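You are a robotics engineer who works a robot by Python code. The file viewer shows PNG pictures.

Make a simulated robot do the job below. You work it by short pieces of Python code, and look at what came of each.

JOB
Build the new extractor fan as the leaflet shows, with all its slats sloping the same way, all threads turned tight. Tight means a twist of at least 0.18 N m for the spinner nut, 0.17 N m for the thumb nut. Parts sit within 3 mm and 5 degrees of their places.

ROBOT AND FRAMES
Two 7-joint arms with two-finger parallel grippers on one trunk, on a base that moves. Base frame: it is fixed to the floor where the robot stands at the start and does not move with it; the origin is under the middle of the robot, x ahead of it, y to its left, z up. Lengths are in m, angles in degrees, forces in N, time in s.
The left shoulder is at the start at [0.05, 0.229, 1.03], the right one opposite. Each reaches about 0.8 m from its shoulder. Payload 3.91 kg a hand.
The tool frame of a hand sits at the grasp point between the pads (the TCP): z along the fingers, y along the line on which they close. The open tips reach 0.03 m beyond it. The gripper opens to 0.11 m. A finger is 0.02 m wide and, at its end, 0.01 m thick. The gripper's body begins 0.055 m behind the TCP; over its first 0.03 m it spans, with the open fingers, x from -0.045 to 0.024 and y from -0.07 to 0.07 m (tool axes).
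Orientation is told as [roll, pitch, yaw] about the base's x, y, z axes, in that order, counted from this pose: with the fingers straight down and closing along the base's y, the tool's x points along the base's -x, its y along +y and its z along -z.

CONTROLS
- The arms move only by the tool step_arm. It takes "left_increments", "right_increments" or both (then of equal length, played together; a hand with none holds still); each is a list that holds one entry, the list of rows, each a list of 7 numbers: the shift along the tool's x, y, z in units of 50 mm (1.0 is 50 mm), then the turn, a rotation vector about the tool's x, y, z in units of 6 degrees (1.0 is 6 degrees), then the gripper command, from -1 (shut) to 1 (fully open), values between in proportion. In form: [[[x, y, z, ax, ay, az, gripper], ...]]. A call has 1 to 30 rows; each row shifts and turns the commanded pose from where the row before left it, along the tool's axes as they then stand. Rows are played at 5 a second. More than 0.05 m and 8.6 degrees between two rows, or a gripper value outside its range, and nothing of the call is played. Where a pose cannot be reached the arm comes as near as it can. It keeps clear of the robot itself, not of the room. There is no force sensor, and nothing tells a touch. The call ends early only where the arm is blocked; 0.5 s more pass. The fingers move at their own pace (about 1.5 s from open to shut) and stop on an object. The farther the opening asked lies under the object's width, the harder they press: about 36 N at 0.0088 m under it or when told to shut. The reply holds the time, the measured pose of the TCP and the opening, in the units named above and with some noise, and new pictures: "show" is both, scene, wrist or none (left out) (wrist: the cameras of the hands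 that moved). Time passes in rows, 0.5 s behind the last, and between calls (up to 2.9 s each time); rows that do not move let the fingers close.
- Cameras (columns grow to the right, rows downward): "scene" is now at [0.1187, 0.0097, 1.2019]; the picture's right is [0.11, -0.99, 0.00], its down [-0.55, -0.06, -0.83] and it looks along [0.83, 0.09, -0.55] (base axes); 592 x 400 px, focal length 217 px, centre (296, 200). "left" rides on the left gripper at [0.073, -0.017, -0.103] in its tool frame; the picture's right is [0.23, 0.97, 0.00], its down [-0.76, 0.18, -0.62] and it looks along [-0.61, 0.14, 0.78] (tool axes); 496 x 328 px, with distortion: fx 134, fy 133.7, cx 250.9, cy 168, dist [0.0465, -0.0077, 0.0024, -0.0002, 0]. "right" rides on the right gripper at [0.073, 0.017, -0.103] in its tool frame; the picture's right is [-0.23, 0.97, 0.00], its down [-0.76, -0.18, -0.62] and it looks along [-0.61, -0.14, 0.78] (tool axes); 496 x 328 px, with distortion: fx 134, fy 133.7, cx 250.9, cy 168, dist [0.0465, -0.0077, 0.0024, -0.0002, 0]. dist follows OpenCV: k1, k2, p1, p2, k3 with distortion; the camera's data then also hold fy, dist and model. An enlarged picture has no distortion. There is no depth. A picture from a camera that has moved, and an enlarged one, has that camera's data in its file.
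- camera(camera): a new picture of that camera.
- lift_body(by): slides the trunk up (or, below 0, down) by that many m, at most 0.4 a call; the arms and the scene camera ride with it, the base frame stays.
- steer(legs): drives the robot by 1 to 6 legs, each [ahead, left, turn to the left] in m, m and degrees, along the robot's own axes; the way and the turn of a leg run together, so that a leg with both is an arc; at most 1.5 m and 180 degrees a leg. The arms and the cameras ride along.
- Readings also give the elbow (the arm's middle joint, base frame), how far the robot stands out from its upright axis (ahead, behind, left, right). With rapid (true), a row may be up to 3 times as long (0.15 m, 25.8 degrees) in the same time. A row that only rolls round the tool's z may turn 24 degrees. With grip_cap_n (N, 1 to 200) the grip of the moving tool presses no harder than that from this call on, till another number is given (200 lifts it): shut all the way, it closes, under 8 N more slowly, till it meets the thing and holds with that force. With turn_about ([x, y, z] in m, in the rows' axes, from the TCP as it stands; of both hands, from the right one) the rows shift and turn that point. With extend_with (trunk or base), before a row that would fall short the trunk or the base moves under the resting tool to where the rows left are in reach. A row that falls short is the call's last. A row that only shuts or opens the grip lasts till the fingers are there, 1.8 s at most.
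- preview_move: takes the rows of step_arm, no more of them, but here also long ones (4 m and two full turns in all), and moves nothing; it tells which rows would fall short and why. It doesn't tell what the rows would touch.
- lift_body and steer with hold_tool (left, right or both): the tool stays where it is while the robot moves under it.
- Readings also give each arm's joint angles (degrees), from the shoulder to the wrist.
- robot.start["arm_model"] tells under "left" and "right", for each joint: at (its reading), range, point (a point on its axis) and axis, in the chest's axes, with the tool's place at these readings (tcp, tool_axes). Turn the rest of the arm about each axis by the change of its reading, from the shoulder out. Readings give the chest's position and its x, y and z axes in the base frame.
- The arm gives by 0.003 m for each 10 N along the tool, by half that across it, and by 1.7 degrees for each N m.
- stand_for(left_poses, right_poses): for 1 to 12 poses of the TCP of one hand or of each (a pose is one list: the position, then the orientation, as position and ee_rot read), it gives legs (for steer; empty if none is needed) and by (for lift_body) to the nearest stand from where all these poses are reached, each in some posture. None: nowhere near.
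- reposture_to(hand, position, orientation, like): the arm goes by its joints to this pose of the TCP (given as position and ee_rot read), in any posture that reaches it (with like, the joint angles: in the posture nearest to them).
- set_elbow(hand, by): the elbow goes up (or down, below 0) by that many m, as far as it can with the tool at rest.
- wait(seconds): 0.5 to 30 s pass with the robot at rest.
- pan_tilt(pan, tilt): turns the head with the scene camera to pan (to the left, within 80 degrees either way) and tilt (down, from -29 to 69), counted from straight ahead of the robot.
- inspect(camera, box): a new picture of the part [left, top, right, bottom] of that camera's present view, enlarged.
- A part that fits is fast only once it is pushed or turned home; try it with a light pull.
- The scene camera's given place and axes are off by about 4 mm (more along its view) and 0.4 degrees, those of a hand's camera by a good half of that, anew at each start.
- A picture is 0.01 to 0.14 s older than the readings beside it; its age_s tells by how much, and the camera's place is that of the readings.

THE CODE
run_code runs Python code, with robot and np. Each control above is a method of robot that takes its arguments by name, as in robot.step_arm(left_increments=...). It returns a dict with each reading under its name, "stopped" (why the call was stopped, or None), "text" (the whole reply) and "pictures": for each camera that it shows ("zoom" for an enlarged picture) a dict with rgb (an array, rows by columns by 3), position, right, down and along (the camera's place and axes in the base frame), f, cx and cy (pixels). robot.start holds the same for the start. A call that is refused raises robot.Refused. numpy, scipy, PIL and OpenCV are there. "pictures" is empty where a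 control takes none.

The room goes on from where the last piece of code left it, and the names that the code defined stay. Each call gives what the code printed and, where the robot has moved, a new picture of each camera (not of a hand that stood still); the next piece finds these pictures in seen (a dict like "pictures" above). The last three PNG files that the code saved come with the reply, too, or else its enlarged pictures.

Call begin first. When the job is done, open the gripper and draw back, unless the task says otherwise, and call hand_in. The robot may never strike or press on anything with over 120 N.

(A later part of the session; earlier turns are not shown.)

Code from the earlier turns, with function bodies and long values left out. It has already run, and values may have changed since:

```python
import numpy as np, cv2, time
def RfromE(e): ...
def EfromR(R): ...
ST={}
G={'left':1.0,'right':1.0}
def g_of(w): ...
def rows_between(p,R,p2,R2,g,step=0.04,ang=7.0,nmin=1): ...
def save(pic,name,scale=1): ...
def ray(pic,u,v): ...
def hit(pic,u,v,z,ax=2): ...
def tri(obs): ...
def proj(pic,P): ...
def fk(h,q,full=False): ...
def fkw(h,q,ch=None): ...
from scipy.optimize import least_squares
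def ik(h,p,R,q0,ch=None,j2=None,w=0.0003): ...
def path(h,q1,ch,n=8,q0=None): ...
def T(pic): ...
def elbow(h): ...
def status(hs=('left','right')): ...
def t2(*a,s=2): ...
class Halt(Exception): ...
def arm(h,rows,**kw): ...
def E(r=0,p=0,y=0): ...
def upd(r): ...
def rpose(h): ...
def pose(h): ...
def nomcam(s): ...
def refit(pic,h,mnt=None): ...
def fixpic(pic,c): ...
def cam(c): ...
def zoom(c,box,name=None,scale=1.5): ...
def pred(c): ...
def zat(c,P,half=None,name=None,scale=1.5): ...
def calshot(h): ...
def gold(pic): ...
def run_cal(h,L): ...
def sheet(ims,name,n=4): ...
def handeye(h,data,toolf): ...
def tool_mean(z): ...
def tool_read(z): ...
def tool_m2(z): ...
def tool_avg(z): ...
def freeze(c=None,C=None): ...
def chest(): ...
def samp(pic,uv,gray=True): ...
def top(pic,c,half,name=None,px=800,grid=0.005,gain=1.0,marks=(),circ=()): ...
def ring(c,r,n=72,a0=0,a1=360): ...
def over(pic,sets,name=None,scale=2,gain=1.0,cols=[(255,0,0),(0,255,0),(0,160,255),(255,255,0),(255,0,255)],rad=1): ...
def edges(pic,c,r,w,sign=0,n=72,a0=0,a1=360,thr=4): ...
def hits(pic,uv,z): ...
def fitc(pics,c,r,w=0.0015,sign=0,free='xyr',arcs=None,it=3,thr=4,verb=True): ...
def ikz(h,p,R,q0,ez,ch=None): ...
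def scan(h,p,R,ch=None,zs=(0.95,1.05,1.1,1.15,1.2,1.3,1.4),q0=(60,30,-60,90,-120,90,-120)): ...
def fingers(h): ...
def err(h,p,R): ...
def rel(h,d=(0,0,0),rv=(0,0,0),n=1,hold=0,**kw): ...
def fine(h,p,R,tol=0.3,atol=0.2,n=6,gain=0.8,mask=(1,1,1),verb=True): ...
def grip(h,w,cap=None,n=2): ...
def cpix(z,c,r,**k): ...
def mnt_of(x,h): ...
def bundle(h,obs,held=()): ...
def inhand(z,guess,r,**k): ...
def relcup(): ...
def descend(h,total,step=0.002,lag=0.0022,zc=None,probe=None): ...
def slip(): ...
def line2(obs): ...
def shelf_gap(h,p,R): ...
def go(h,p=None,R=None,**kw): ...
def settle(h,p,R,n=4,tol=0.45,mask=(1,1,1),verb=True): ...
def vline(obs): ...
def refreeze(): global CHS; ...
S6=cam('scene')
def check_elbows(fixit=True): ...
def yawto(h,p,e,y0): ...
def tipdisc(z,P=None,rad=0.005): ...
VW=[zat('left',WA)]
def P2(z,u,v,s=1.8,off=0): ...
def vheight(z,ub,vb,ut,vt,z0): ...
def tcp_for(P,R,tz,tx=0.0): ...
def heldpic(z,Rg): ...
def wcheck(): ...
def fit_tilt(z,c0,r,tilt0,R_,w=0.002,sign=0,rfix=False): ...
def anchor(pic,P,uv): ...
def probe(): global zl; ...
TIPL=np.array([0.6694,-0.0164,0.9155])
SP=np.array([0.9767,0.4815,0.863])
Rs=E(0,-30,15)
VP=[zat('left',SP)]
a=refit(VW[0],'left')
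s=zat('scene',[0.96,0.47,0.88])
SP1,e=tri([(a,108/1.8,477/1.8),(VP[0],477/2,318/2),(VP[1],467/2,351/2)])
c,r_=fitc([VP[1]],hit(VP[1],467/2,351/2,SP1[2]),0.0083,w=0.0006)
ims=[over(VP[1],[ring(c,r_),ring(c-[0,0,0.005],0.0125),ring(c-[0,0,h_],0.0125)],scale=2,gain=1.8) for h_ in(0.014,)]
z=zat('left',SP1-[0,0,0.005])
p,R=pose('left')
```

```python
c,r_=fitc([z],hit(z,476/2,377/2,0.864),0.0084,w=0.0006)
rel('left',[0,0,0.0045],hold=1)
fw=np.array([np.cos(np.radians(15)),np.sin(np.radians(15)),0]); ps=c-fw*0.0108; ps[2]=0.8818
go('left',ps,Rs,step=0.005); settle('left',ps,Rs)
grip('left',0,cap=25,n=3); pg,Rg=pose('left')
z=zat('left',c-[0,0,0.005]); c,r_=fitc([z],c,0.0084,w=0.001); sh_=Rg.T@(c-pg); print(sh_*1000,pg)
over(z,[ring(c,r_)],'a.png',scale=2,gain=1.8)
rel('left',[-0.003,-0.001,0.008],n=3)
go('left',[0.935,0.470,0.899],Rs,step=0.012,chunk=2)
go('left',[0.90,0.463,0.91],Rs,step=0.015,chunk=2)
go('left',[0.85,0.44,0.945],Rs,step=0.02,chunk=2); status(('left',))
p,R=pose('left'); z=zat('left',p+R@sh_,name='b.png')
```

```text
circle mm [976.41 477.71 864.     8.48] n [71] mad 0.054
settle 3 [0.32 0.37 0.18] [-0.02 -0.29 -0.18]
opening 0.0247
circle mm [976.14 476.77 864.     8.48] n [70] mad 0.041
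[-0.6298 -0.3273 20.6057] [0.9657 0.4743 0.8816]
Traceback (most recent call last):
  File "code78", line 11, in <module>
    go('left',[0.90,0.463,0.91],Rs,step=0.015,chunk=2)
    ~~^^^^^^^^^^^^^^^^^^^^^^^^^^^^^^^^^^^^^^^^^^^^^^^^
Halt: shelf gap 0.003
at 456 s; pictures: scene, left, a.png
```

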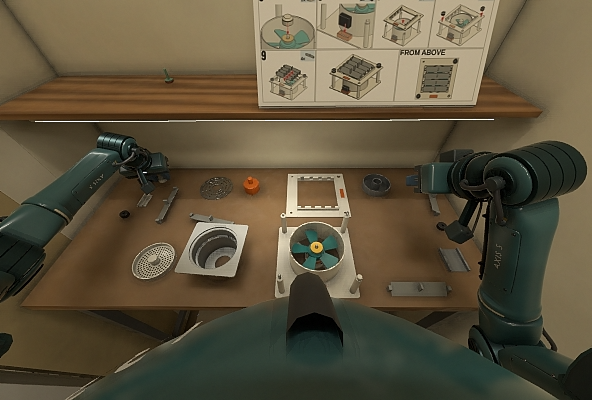

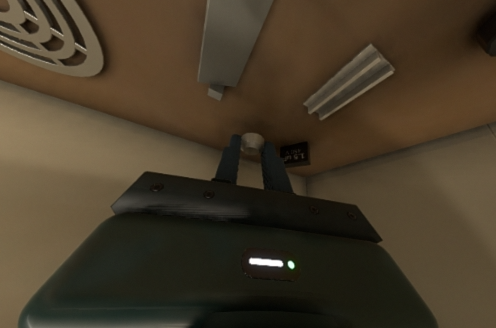

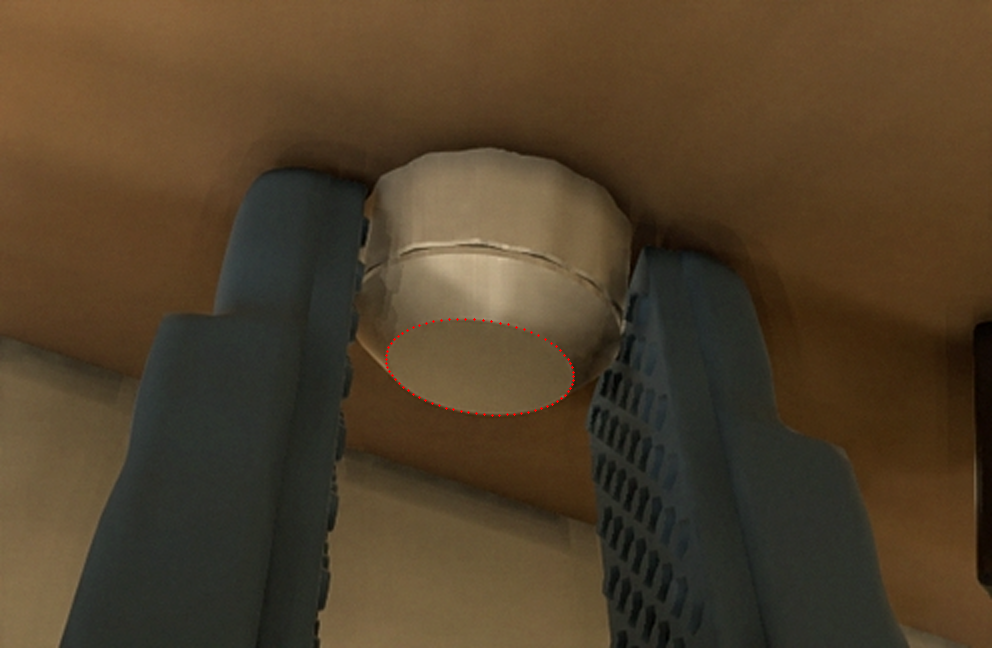

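```python
go('left',[0.89,0.463,0.903],Rs,step=0.015,chunk=2)
go('left',[0.85,0.455,0.935],Rs,step=0.02,chunk=2); status(('left',))
Rs2=E(0,-30,5)
go('left',[0.78,0.42,0.94],Rs2,step=0.02,chunk=1); status(('left',))
r=upd(robot.set_elbow(hand='left',by=-0.05)); status(('left',))
go('left',[0.725,0.40,0.92],Rs2,step=0.02,chunk=1); status(('left',))
p,R=pose('left'); z=zat('left',p+R@sh_,name='a.png'); s=zat('scene',[0.72,0.39,0.88],half=70,name='b.png')
```

```text
left [0.8499 0.4545 0.9343] [  0.1 -29.9  15.1] open 0.0247 J [39.3, 59.0, -39.6, 90.2, -131.2, 69.5, -142.8] el [0.469 0.511 1.087]
chest [0.2997 0.0235 1.2092] hd 8.5 out [0.578, 0.295, 0.557, 0.384] t 459.7
left [0.7798 0.4222 0.9418] [ -0.2 -30.1   5. ] open 0.0247 J [11.0, 51.1, -5.2, 109.1, -136.7, 80.6, -157.0] el [0.407 0.493 1.022]
chest [0.2997 0.0235 1.2108] hd 8.5 out [0.505, 0.295, 0.54, 0.384] t 463.8
left [0.78   0.4225 0.9424] [ -0.2 -30.2   5. ] open 0.0247 J [11.2, 36.9, 5.5, 109.1, -145.7, 90.0, -168.5] el [0.416 0.443 0.972]
chest [0.2997 0.0235 1.2102] hd 8.5 out [0.505, 0.295, 0.481, 0.384] t 464.7
left [0.7238 0.3976 0.919 ] [ -0.2 -30.2   5. ] open 0.0247 J [-4.4, 49.1, 1.9, 120.8, -141.4, 79.8, -153.2] el [0.356 0.487 1.008]
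chest [0.2997 0.0235 1.2113] hd 8.5 out [0.458, 0.295, 0.536, 0.384] t 467.4
at 467 s; pictures: scene, left, a.png, b.png
```

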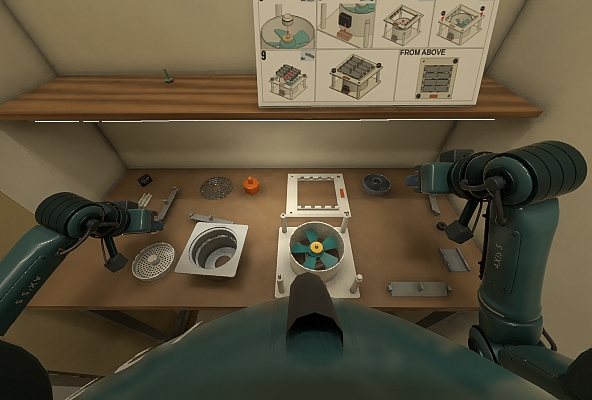

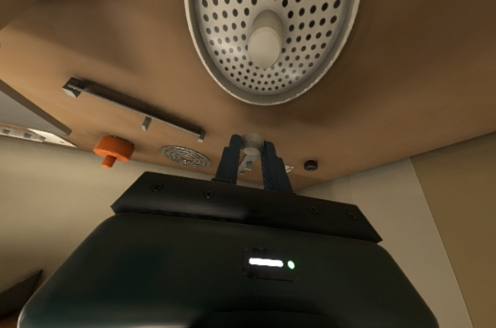

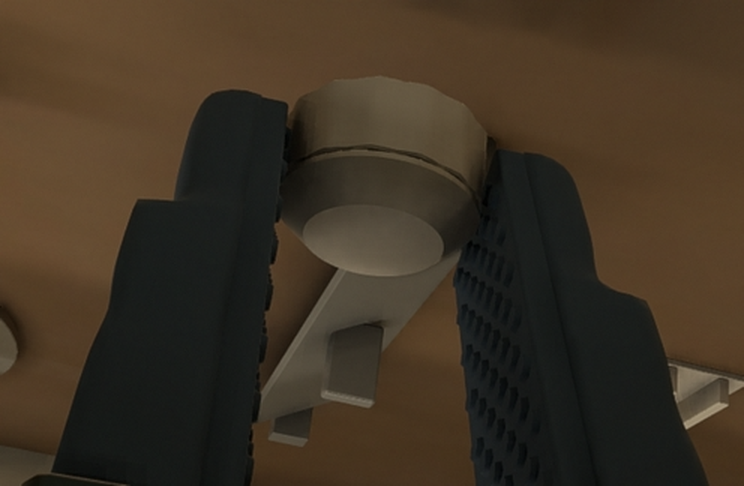

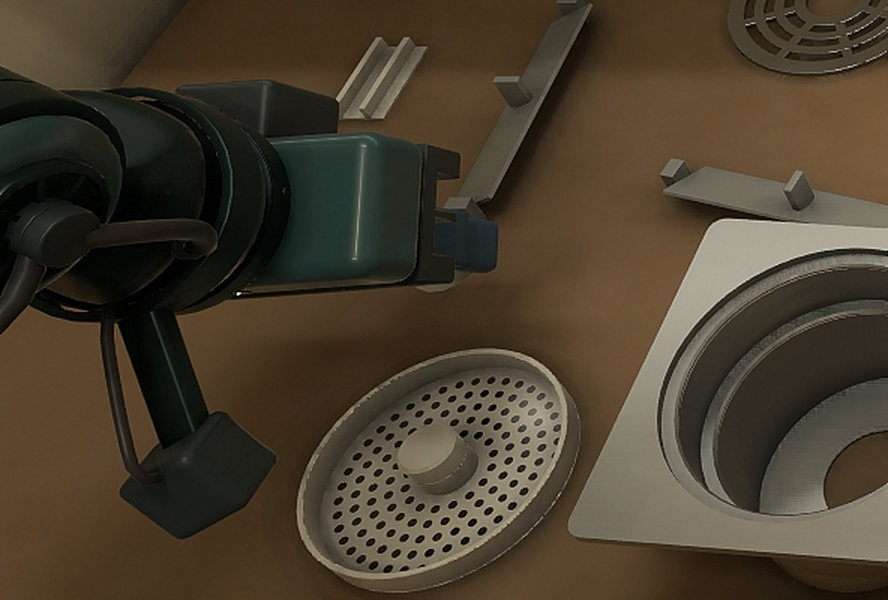

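```python
go('left',[0.725,0.40,0.888],Rs2,step=0.01,chunk=2); settle('left',[0.725,0.40,0.888],Rs2)
zc=descend('left',0.014,step=0.001,lag=0.0014,zc=0.888)
pd,Rd=pose('left'); rel('left',[0,0,0.001]); grip('left',0.04,n=3)
SN=pd+Rd@sh_; print('nut top',SN)
rel('left',[-0.004,0,0.02],n=3)
Rv=E(0,0,30)
go('left',[SN[0],SN[1],0.915],Rv,step=0.01,chunk=2,ang=5); upd(robot.wait(seconds=0.5)); status(('left',))
z=zat('left',SN); c,r_=fitc([z],SN,0.0084,w=0.0015); over(z,[ring(c,r_)],'a.png',scale=2,gain=1.5)
```

```text
settle 0 [-0.28 -0.07  0.81] [ 0.11 -0.29  0.02]
cmd 887.0 [725.7 401.1 886.6] [  0.1 -29.7   5. ] lag -0.4 0.0247 
cmd 886.0 [725.7 400.3 885.2] [  0.1 -29.7   4.8] lag -0.8 0.0247 
cmd 885.0 [725.4 400.5 883.3] [  0.  -29.6   4.9] lag -1.7 0.0247 
cmd 884.0 [725.8 400.9 882.1] [  0.  -29.6   5. ] lag -1.9 0.0247 
cmd 883.0 [726.1 401.  881.5] [  0.1 -29.7   4.9] lag -1.5 0.0247 
cmd 882.0 [724.8 400.9 881.1] [  0.  -29.7   5. ] lag -0.9 0.0247 
cmd 881.0 [725.4 400.3 881.4] [ -0.  -29.8   4.9] lag 0.4 0.0247 
cmd 880.0 [725.  400.1 880.8] [ -0.1 -29.8   4.9] lag 0.8 0.0247 
cmd 879.0 [725.4 400.3 881.1] [ -0.  -30.    4.9] lag 2.1 0.0247 
opening 0.0395
nut top [0.7362 0.4009 0.8635]
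left [0.7366 0.3991 0.9155] [ 0.   0.3 29.9] open 0.0394 J [27.6, 51.7, -22.5, 98.8, -122.1, 104.3, -128.6] el [0.458 0.492 1.045]
chest [0.2997 0.0235 1.2096] hd 8.5 out [0.486, 0.295, 0.54, 0.384] t 480.0
circle mm [735.86 400.51 863.52   8.5 ] n [71] mad 0.018
at 480 s; pictures: scene, left, a.png
```

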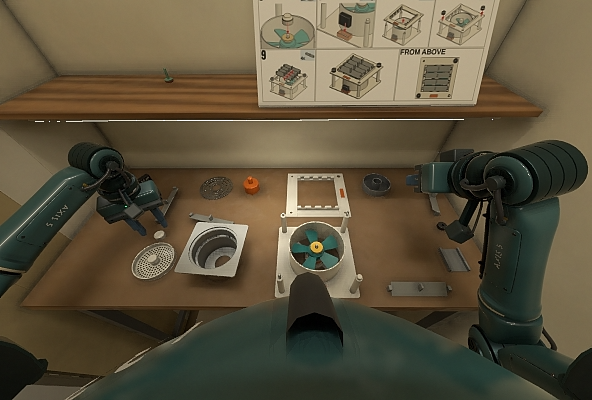

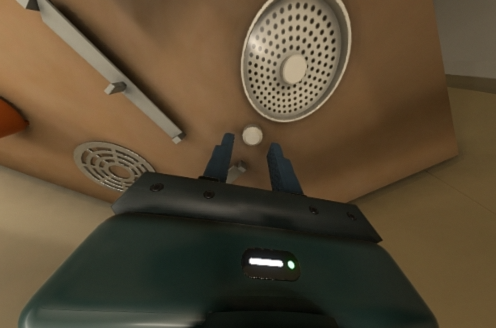

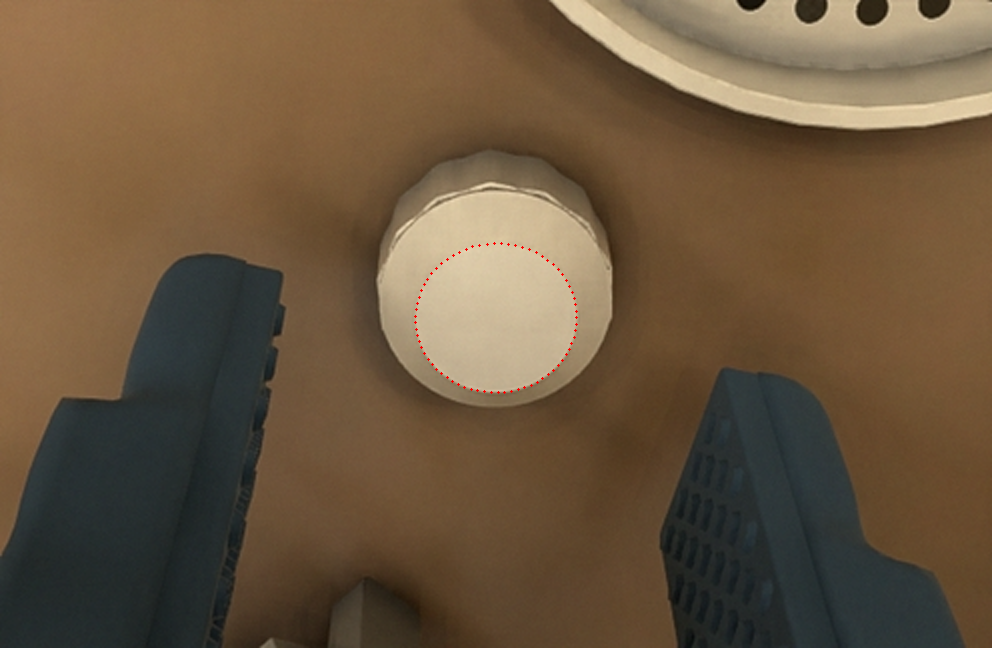

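```python
SN=c.copy(); rs=r_
pn=np.array([SN[0],SN[1],0.8818])
go('left',pn+[0,0,0.01],Rv,w=0.036,step=0.01,chunk=2); settle('left',pn+[0,0,0.01],Rv)
z=zat('left',SN); c,_=fitc([z],SN,rs,w=0.001); pn[:2]=c[:2]
go('left',pn,Rv,step=0.005); settle('left',pn,Rv,n=6,tol=0.35)
z=zat('left',SN); c,_=fitc([z],SN,rs,w=0.001); p,R=pose('left'); print(R.T@(c-p)*1000)
grip('left',0,cap=20,n=3); pg,Rg=pose('left')
z=zat('left',SN); c,_=fitc([z],SN,rs,w=0.001); sh_=Rg.T@(c-pg); print(sh_*1000,pg,EfromR(Rg))
over(z,[ring(c,rs),fingers('left')],'a.png',scale=2,gain=1.5); status(('left',))
```

```text
settle 3 [ 0.16  0.24 -0.86] [0.23 0.22 0.01]
circle mm [736.56 401.42 863.52   8.55] n [70] mad 0.017
settle 2 [ 0.07 -0.23  0.01] [0.18 0.07 0.01]
circle mm [736.01 401.32 863.52   8.51] n [71] mad 0.019
[ 0.572   0.02   18.2669]
opening 0.0244
circle mm [735.61 400.67 863.52   8.48] n [72] mad 0.019
[ 0.958  -0.3666 17.595 ] [0.7362 0.4015 0.8811] [-0.2206  0.056  29.9881]
left [0.7362 0.4015 0.8811] [-0.2  0.1 30. ] open 0.0244 J [24.9, 51.4, -24.3, 96.3, -123.8, 98.7, -129.8] el [0.451 0.488 1.035]
chest [0.2997 0.0235 1.2096] hd 8.5 out [0.485, 0.295, 0.538, 0.384] t 487.4
at 487 s; pictures: scene, left, a.png
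```

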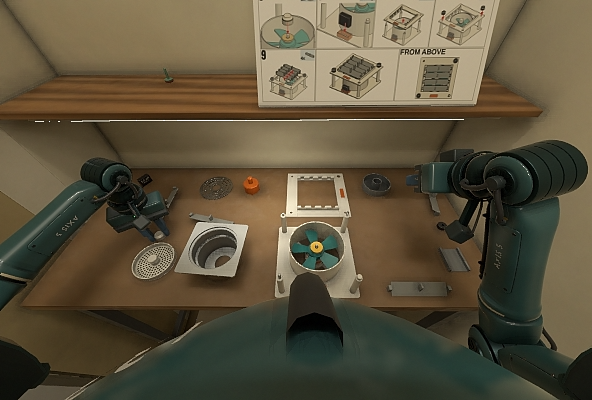

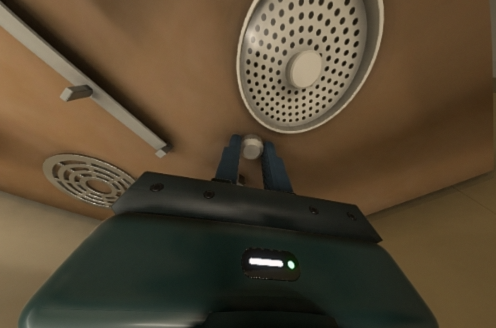

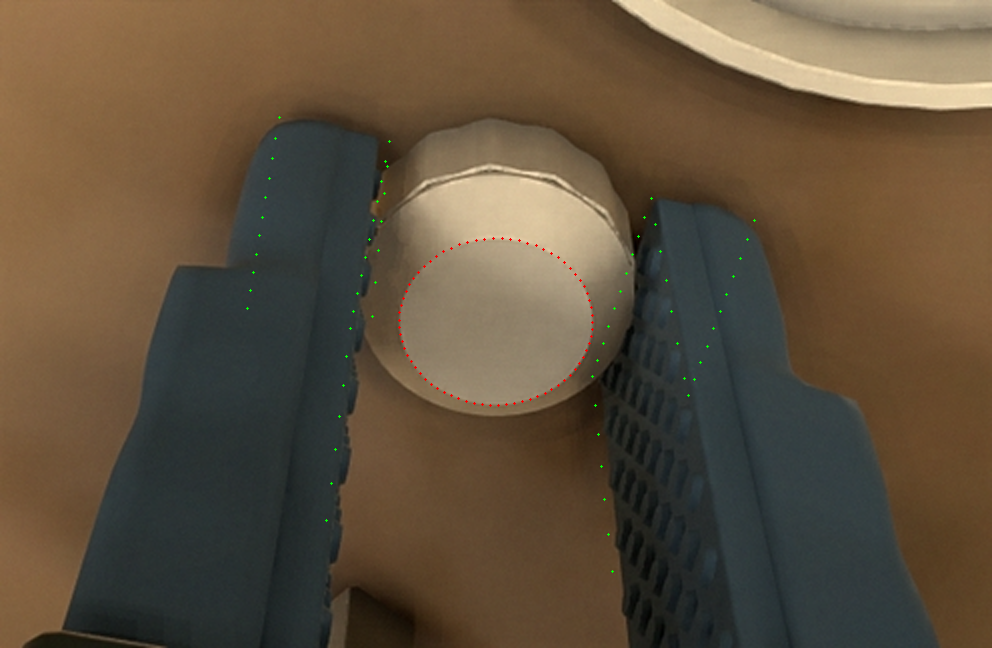

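```python
go('left',[0.738,0.40,0.92],E(0,-8,25),step=0.012,chunk=2)
go('left',[0.77,0.36,0.955],E(0,-20,20),step=0.02,chunk=1); status(('left',))
go('left',[0.77,0.22,0.99],E(0,-20,20),step=0.025,chunk=2); status(('left',))
go('left',[0.69,0.02,1.0],E(0,-5,40),step=0.025,chunk=3); status(('left',))
Rn=E(0,0,172)
go('left',[0.67,-0.016,0.985],E(0,0,110),ang=8,chunk=8)
go('left',TIPL+[0,0,0.042]-Rn@sh_,Rn,ang=8,chunk=8); upd(robot.wait(seconds=0.5)); status(('left',))
p,R=pose('left'); z=zat('left',p+R@sh_-[0,0,0.016]);z['hand']='left'; s=zat('scene',TIPL+[0,-0.008,0.015])
over(z,[ring(p+R@sh_,rs),TIPL[None]],'a.png',scale=2,gain=1.3); over(s,[],'b.png',scale=2,gain=1.1)
```

```text
left [0.7705 0.3588 0.9539] [ -0.  -19.7  19.8] open 0.0244 J [30.2, 51.5, -27.4, 111.1, -134.8, 96.8, -128.4] el [0.465 0.489 1.048]
chest [0.2997 0.0235 1.2098] hd 8.5 out [0.497, 0.295, 0.541, 0.384] t 492.0
left [0.7701 0.2188 0.9896] [  0.3 -20.3  19.8] open 0.0244 J [54.9, 40.1, -55.1, 114.1, -131.7, 105.6, -104.2] el [0.556 0.442 1.077]
chest [0.2997 0.0235 1.2086] hd 8.5 out [0.497, 0.295, 0.487, 0.384] t 494.5
left [0.6899 0.0225 1.0013] [-0. -5. 40.] open 0.0244 J [79.4, 14.3, -82.9, 104.1, -102.9, 99.8, -51.9] el [0.648 0.309 1.158]
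chest [0.2997 0.0235 1.2121] hd 8.5 out [0.458, 0.295, 0.338, 0.384] t 497.6
left [ 0.6683 -0.0162  0.9773] [ -0.2   0.  171.9] open 0.0244 J [74.3, 8.9, -82.1, 100.9, -104.4, 98.2, 81.8] el [0.647 0.279 1.13 ]
chest [0.2997 0.0235 1.2113] hd 8.5 out [0.47, 0.295, 0.308, 0.384] t 502.8
at 503 s; pictures: scene, left, a.png, b.png
```

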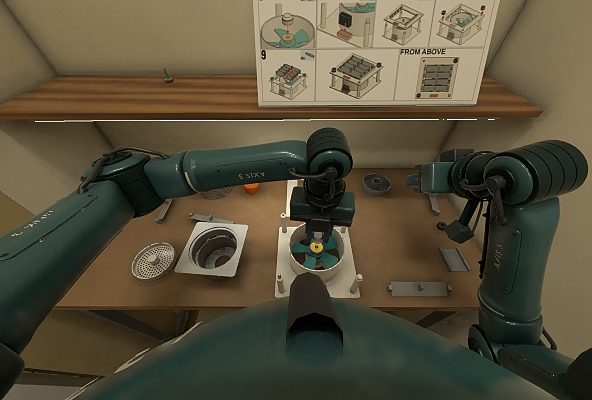

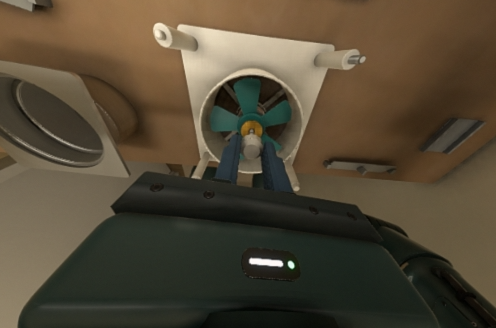

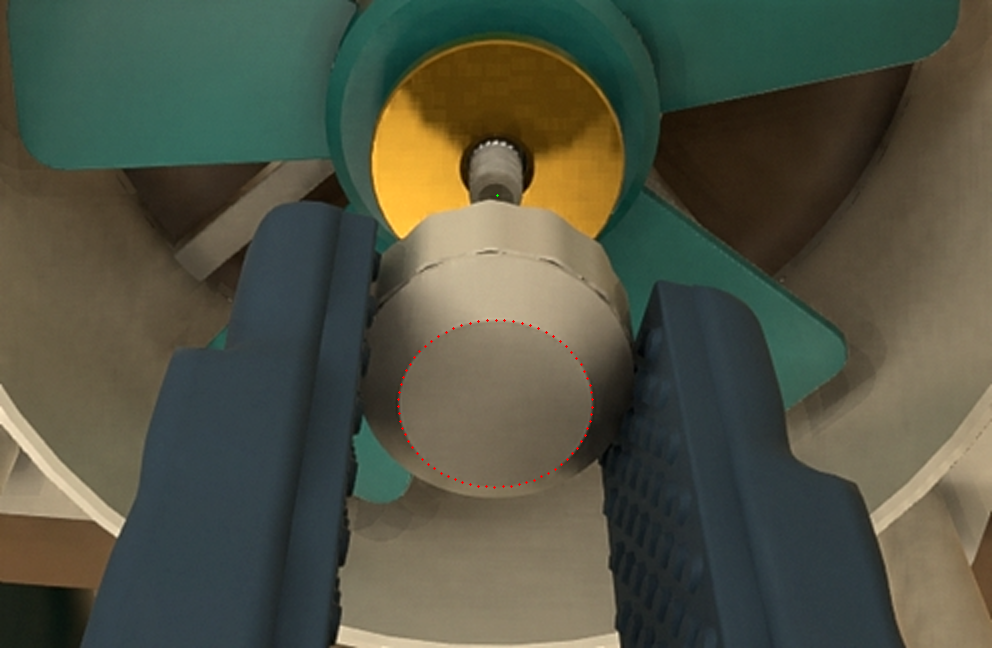

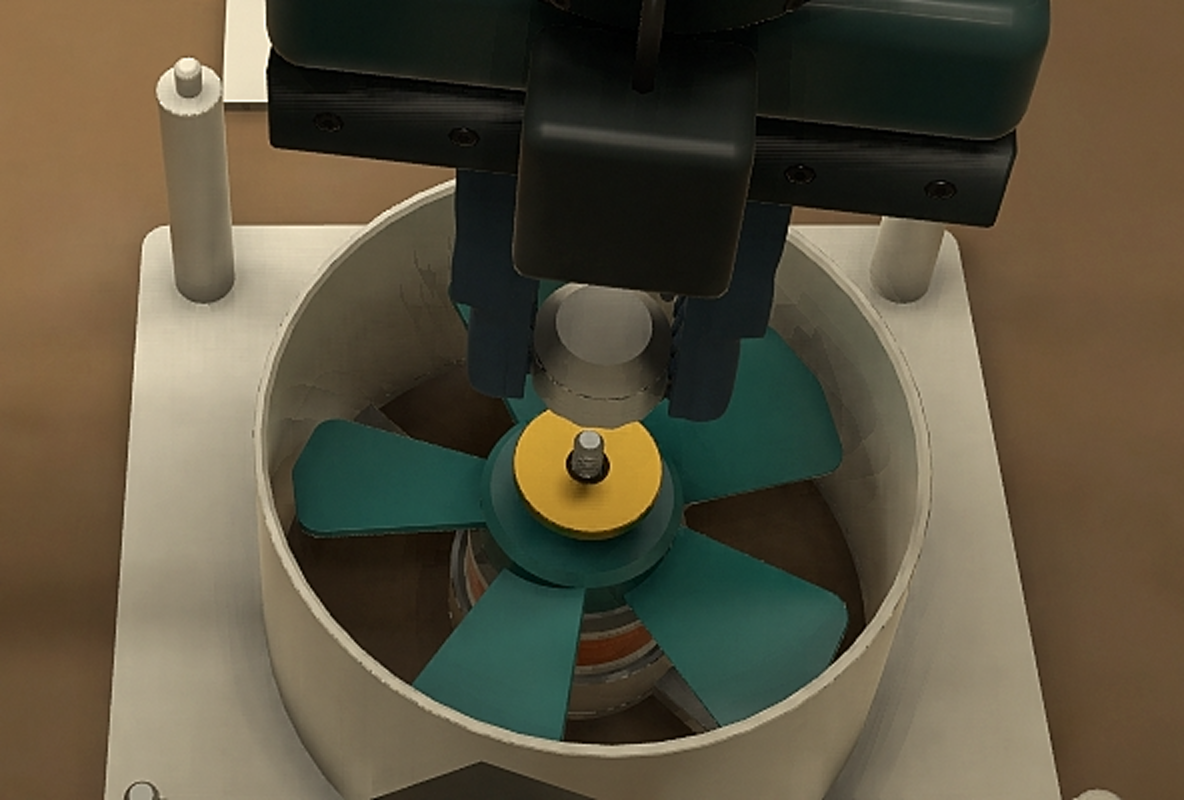

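```python
za=anchor(z,TIPL,(496/2,199/2)); sa=anchor(s,TIPL,(590/2,439/2)); print((za['position']-z['position'])*1000,(sa['position']-s['position'])*1000)
ca,_=fitc([za],p+R@sh_,rs,w=0.001)
cs_,_=fitc([sa],hit(sa,604/2,323/2,ca[2]),rs,w=0.001,arcs=[(60,300)],free='xy')
W,e=tri([(za,*proj(za,ca)[0]),(sa,*proj(sa,cs_)[0])]); print(W,e,(W-TIPL)*1000)
sh2=R.T@(W-(za['position']-z['position'])-p); print('in hand',sh2*1000,sh_*1000)
```

```text
[ 0.3469 -0.1109 -0.1487] [-0.0489  8.2705 -0.9271]
circle mm [669.76 -16.08 959.69   8.46] n [71] mad 0.021
circle mm [666.9  -15.66 959.69   8.5 ] n [72] mad 0.108
[ 0.6684 -0.0161  0.9574] [0.14, 0.14] [-1.0256  0.3157 41.8731]
in hand [-0.3138 -0.1729 19.7584] [ 0.958  -0.3666 17.595 ]
at 503 s; pictures: none, as the robot has not moved
```

```python
pa=p+(TIPL-W); pa[2]=p[2]-0.0235; Ra=Rn
go('left',pa,Ra,step=0.008); settle('left',pa,Ra,n=6,tol=0.35)
q=heldpic(z,Rg); cim,_=fitc([q],Rg@sh2,rs,w=0.001); sh_img=Rg.T@cim
def probe():
    global zl
    p,R=pose('left');zl=zat('left',p+R@sh2-[0,0,0.006]);zl['hand']='left';q=heldpic(zl,Rg);c,r=fitc([q],Rg@sh_img,rs,w=0.0015,verb=False,free='xy');return ((Rg.T@c-sh_img)*1000).round(2)[:2],((p-pa)*1000).round(1)[:2]
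zc=descend('left',0.012,step=0.001,lag=0.0016,zc=pa[2],probe=probe)
save(zl,'a.png',2); s=zat('scene',TIPL+[0,-0.008,0.01],name='b.png')
```

```text
settle 2 [ 0.19 -0.01  0.87] [ 0.13 -0.27 -0.18]
circle mm [  0.3    0.04 -19.76   8.62] n [70] mad 0.025
cmd 952.8 [670.1 -16.6 952.6] [  0.2  -0.3 172.2] lag -0.2 0.0244 (array([0.  , 0.01]), array([ 0.7, -0.1]))
cmd 951.8 [670.2 -16.6 951.4] [  0.2  -0.3 172.1] lag -0.4 0.0244 (array([ 0.01, -0.02]), array([ 0.9, -0. ]))
cmd 950.8 [669.2 -16.5 949.9] [  0.1  -0.3 172.2] lag -0.9 0.0244 (array([0.01, 0.01]), array([-0.1,  0.1]))
cmd 949.8 [670.  -16.6 949. ] [  0.2  -0.3 172.2] lag -0.8 0.0244 (array([0.01, 0.01]), array([ 0.7, -0. ]))
cmd 948.8 [669.6 -16.1 947.8] [  0.2  -0.3 172.1] lag -0.9 0.0244 (array([ 0.01, -0.  ]), array([0.3, 0.5]))
cmd 947.8 [669.8 -16.2 947.4] [  0.2  -0.2 172.2] lag -0.4 0.0244 (array([-0.  ,  0.01]), array([0.4, 0.4]))
cmd 946.8 [669.5 -15.8 945.1] [  0.   -0.3 172.1] lag -1.7 0.0244 (array([-0.03,  0.04]), array([0.2, 0.7]))
cmd 945.8 [669.5 -15.8 945.1] [  0.   -0.3 172.1] lag -0.7 0.0244 (array([-0.02,  0.04]), array([0.2, 0.7]))
cmd 944.8 [669.5 -15.8 945.1] [  0.   -0.3 172.1] lag 0.3 0.0244 (array([-0.03,  0.03]), array([0.2, 0.7]))
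cmd 943.8 [669.5 -15.8 945.1] [  0.   -0.3 172.1] lag 1.3 0.0244 (array([-0.03,  0.05]), array([0.2, 0.7]))
cmd 942.8 [670.  -16.  944.9] [  0.1  -0.3 172.2] lag 2.1 0.0244 (array([-0.02,  0.06]), array([0.7, 0.5]))
at 511 s; pictures: scene, left, a.png, b.png
```

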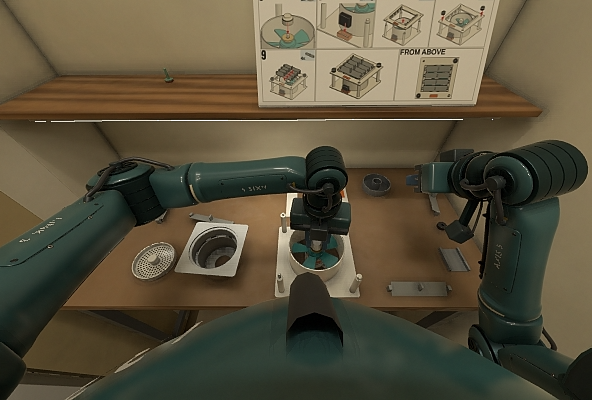

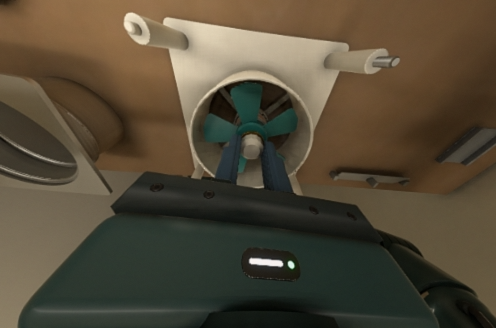

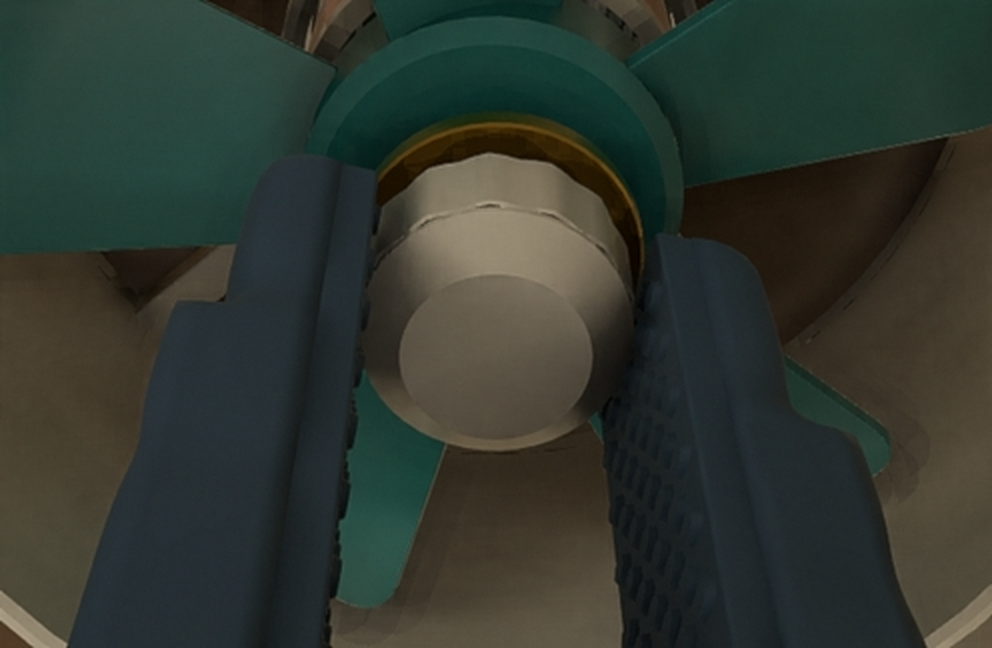

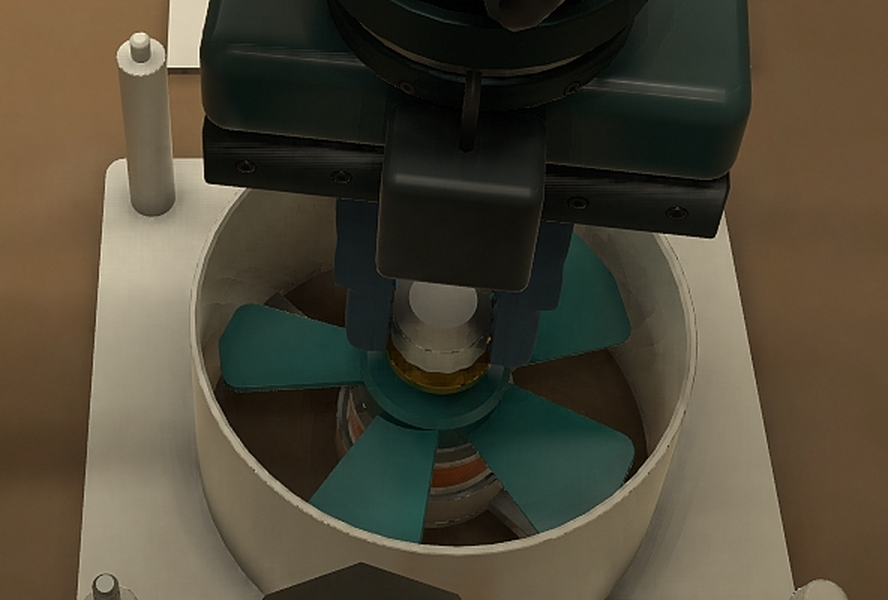

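```python
src15=r'''
def spin(h,deg,dz=0.0,rate=10.0,hold=1,**kw):
    """turn about the tool axis (deg>0: clockwise seen from above) while sinking dz"""
    n=int(np.ceil(abs(deg)/(rate if dz==0 else min(rate,8.0))))
    rows=[[0,0,dz/n/0.05,0,0,deg/n/6,G[h]]]*n+[[0,0,0,0,0,0,G[h]]]*hold
    r=arm(h,rows,**kw)
    if 'short' in r['text']: print([l for l in r['text'].split('\n') if 'short' in l])
    return r
def wrap(a): return (a+180)%360-180
'''
open('lib.py','a').write(src15); exec(src15)
ycmd=172.1; ims=[]; ims2=[]
def look():
    p,R=pose('left'); e=EfromR(R); pr=probe()
    print('cmd z %.1f yaw %.1f'%(zc*1000,ycmd),(p*1000).round(1),e.round(1),'ylag %.2f'%wrap(e[2]-ycmd),ST['left_opening'],'J7',ST['left_joint angles'][6],pr[0])
    ims.append(zl['rgb'][40:260,130:370]); s=zat('scene',TIPL+[0,-0.008,0.0]); ims2.append(s['rgb'][60:380,130:460])
look()
for i in range(4):
    r=spin('left',58); ycmd-=58; look()
    if r['stopped']: break
sheet([cv2.resize(i,None,fx=1.4,fy=1.4) for i in ims],'a.png',5); sheet(ims2,'b.png',5)
```

```text
cmd z 942.8 yaw 172.1 [670.  -16.  944.9] [  0.1  -0.3 172.2] ylag 0.10 0.0244 J7 80.6 [-0.03  0.05]
cmd z 942.8 yaw 114.1 [669.9 -15.8 944.7] [  0.3  -0.  114.2] ylag 0.09 0.0244 J7 23.8 [-0.03  0.1 ]
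cmd z 942.8 yaw 56.1 [670.4 -15.6 944.6] [ 0.1  0.5 56.4] ylag 0.31 0.0244 J7 -33.4 [-0.    0.08]
cmd z 942.8 yaw -1.9 [669.8 -16.1 944.3] [ 0.   0.1 -1.6] ylag 0.28 0.0244 J7 -90.6 [-0.12  0.05]
cmd z 942.8 yaw -59.9 [670.  -16.  943.9] [ -0.3   0.1 -59.6] ylag 0.26 0.0244 J7 -148.5 [-0.2 -0. ]
at 517 s; pictures: scene, left, a.png, b.png
```

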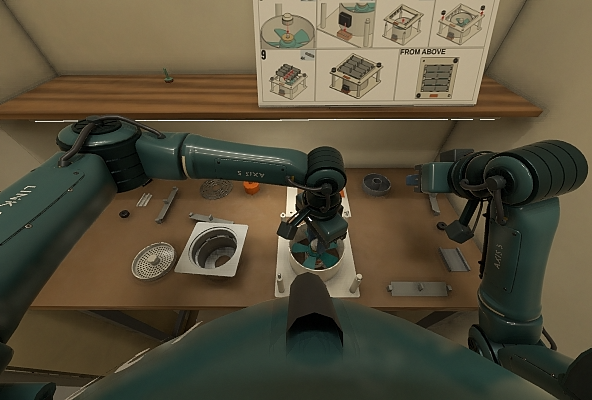

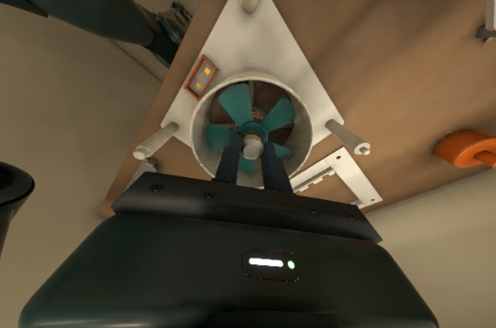

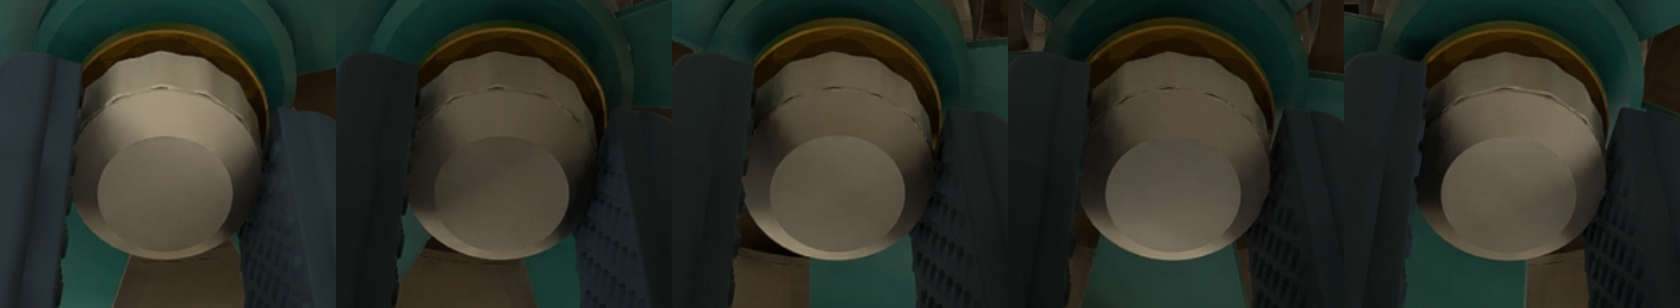

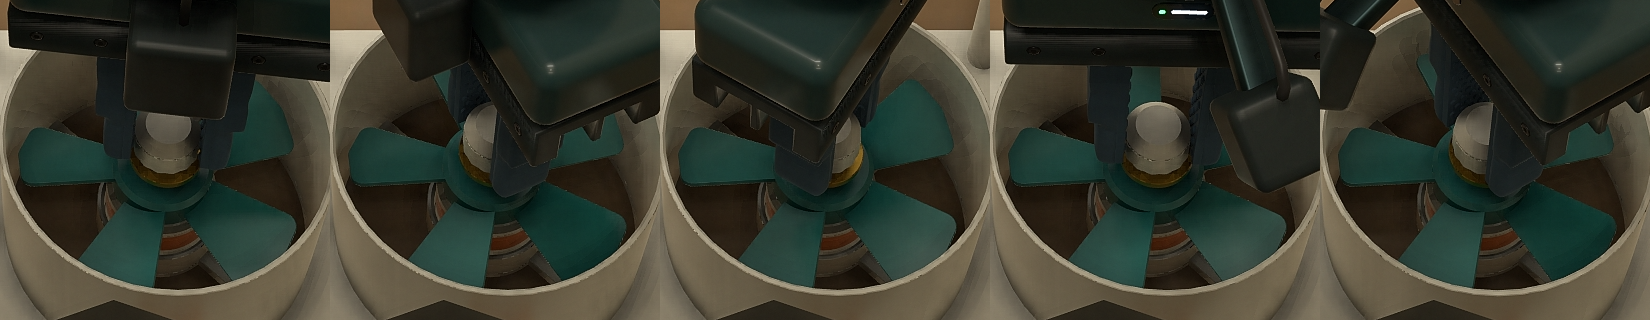

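```python
ims=[];ims2=[]
for d in(0.002,0.002,0.001,-0.0038):
    rel('left',[0,0,d],hold=1); zc+=d; look()
sheet([cv2.resize(i,None,fx=1.4,fy=1.4) for i in ims],'a.png',4)
```

```text
cmd z 944.8 yaw -59.9 [669.6 -16.  943.9] [ -0.4   0.1 -59.7] ylag 0.17 0.0244 J7 -148.6 [-0.24  0.01]
cmd z 946.8 yaw -59.9 [669.8 -15.7 944.5] [ -0.3   0.2 -59.8] ylag 0.08 0.0244 J7 -148.7 [-0.25  0.  ]
cmd z 947.8 yaw -59.9 [668.3 -15.5 944.6] [ -0.4   0.3 -59.8] ylag 0.10 0.0244 J7 -148.5 [-0.22 -0.02]
cmd z 944.0 yaw -59.9 [669.4 -16.2 944.2] [ -0.4   0.3 -59.9] ylag -0.02 0.0244 J7 -148.8 [-0.19 -0.01]
at 519 s; pictures: scene, a.png
```

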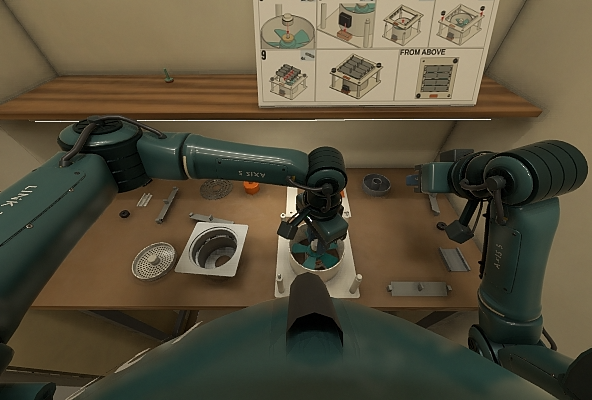

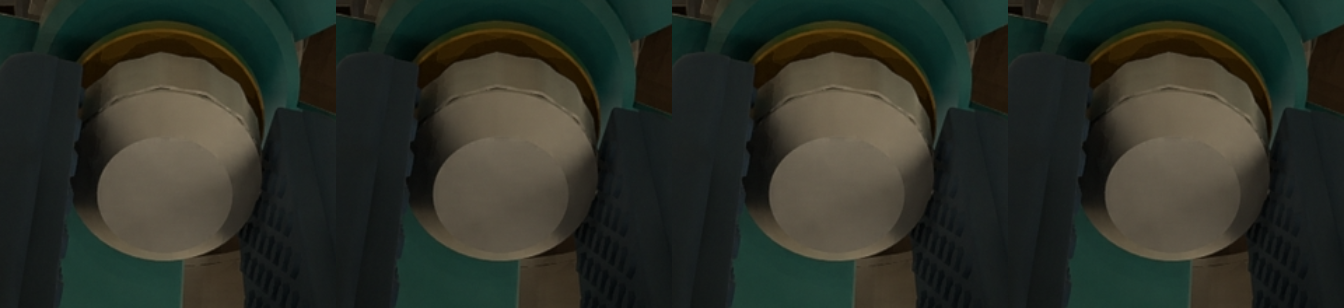

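```python
def nutphase(z,c,r,N,a0,a1):
    """phase (deg) of an N-sided outline, level circle c,r"""
    e=edges(z,c,r,0.0012,0,n=140,a0=a0,a1=a1,thr=2);P=hits(z,e,c[2])-c;a=np.arctan2(P[:,1],P[:,0]);rr=np.hypot(P[:,0],P[:,1])
    A=np.c_[np.ones_like(a),np.cos(a),np.sin(a),np.cos(N*a),np.sin(N*a)]
    s=least_squares(lambda x:(A@x-rr*1000),np.linalg.lstsq(A,rr*1000,rcond=None)[0],loss='cauchy',f_scale=0.08).x
    return np.degrees(np.arctan2(s[4],s[3]))/N,np.hypot(s[3],s[4])
q=heldpic(zl,E(0,0,0)); cb=E(0,0,0)@sh_img-[0,0,0.0143]
for N in(12,14,15,16,18): print(N,nutphase(q,cb,0.0128,N,125,225))
def restroke(back=310):
    global ycmd
    grip('left',0.036,n=2); spin('left',-back,rate=20); ycmd+=back
    p,R=pose('left'); e=np.array([0.6698,-0.016,0])-p; e[2]=0; print('recentre',(e*1000).round(1),EfromR(R).round(1))
    if np.abs(e).max()>0.0006: rel('left',e*0.7,hold=1)
    grip('left',0,cap=20,n=3)
restroke(); ims=[];ims2=[]; look()
for i in range(5):
    r=spin('left',62,dz=0.00019); ycmd-=62; zc-=0.00019; look()
    if r['stopped']: break
sheet([cv2.resize(i,None,fx=1.2,fy=1.2) for i in ims],'a.png',6); sheet([cv2.resize(i,None,fx=0.9,fy=0.9) for i in ims2],'b.png',6)
```

```text
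12 (np.float64(-11.403448076448228), np.float64(0.13439966520701097))
14 (np.float64(-10.288848633342841), np.float64(0.1882586202530929))
15 (np.float64(1.9851152631479354), np.float64(0.17696426016941236))
16 (np.float64(-9.413718643956772), np.float64(0.12718593690905602))
18 (np.float64(1.5774157829941857), np.float64(0.050060606670453214))
opening 0.0353
recentre [ 0.8 -0.3  0. ] [  -0.1   -0.3 -109.6]
opening 0.0246
cmd z 944.0 yaw 250.1 [670.  -15.4 943.4] [  -0.1   -0.3 -109.9] ylag -0.01 0.0246 J7 156.2 [-1.51  0.12]
cmd z 943.8 yaw 188.1 [670.2 -16.  942.8] [  -0.1   -0.2 -171.7] ylag 0.16 0.0246 J7 96.5 [-1.59  0.28]
cmd z 943.6 yaw 126.1 [669.5 -16.1 943.4] [  0.2  -0.1 125.9] ylag -0.20 0.0246 J7 35.6 [-1.6   0.27]
cmd z 943.4 yaw 64.1 [670.6 -16.2 943.2] [ 0.2  0.2 63.9] ylag -0.25 0.0246 J7 -25.9 [-1.54  0.36]
cmd z 943.2 yaw 2.1 [670.5 -16.2 942.6] [0.1 0.5 2.4] ylag 0.29 0.0246 J7 -87.0 [-1.72  0.12]
cmd z 943.0 yaw -59.9 [670.4 -16.7 942.5] [ -0.1   0.2 -59.9] ylag 0.02 0.0246 J7 -148.7 [-1.65  0.07]
at 536 s; pictures: scene, a.png, b.png
```

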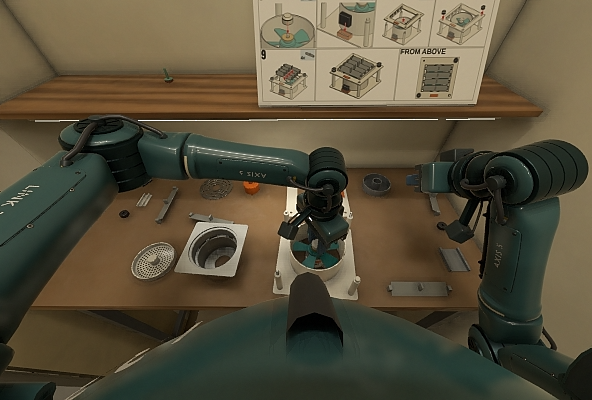

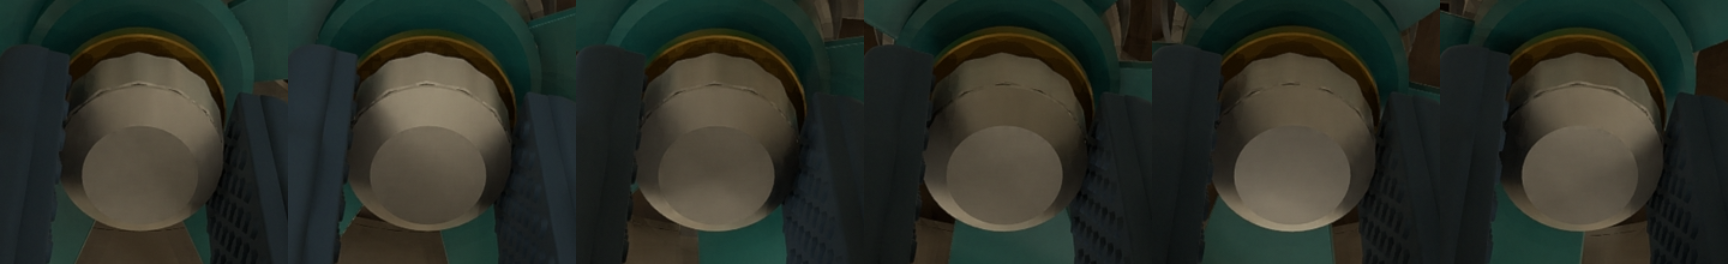

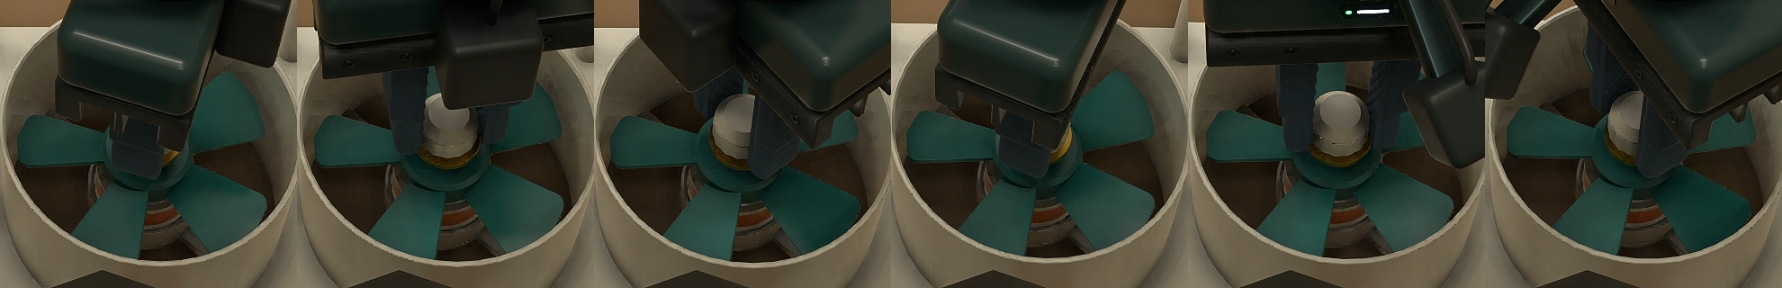

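```python
s1=cam('scene')
def crop(p,box,k=6): return cv2.resize(p['rgb'][box[1]:box[3],box[0]:box[2]],None,fx=k,fy=k,interpolation=cv2.INTER_CUBIC)
print(S6['position'],s1['position'])
sheet([top(p,[0.66,-0.08,0.853],0.2,px=800,grid=0.02,gain=1.3) for p in(S6,s1)],'a.png',2)
```

```text
[0.4086 0.0236 1.3605] [0.4088 0.0235 1.36  ]
at 536 s; pictures: a.png
```

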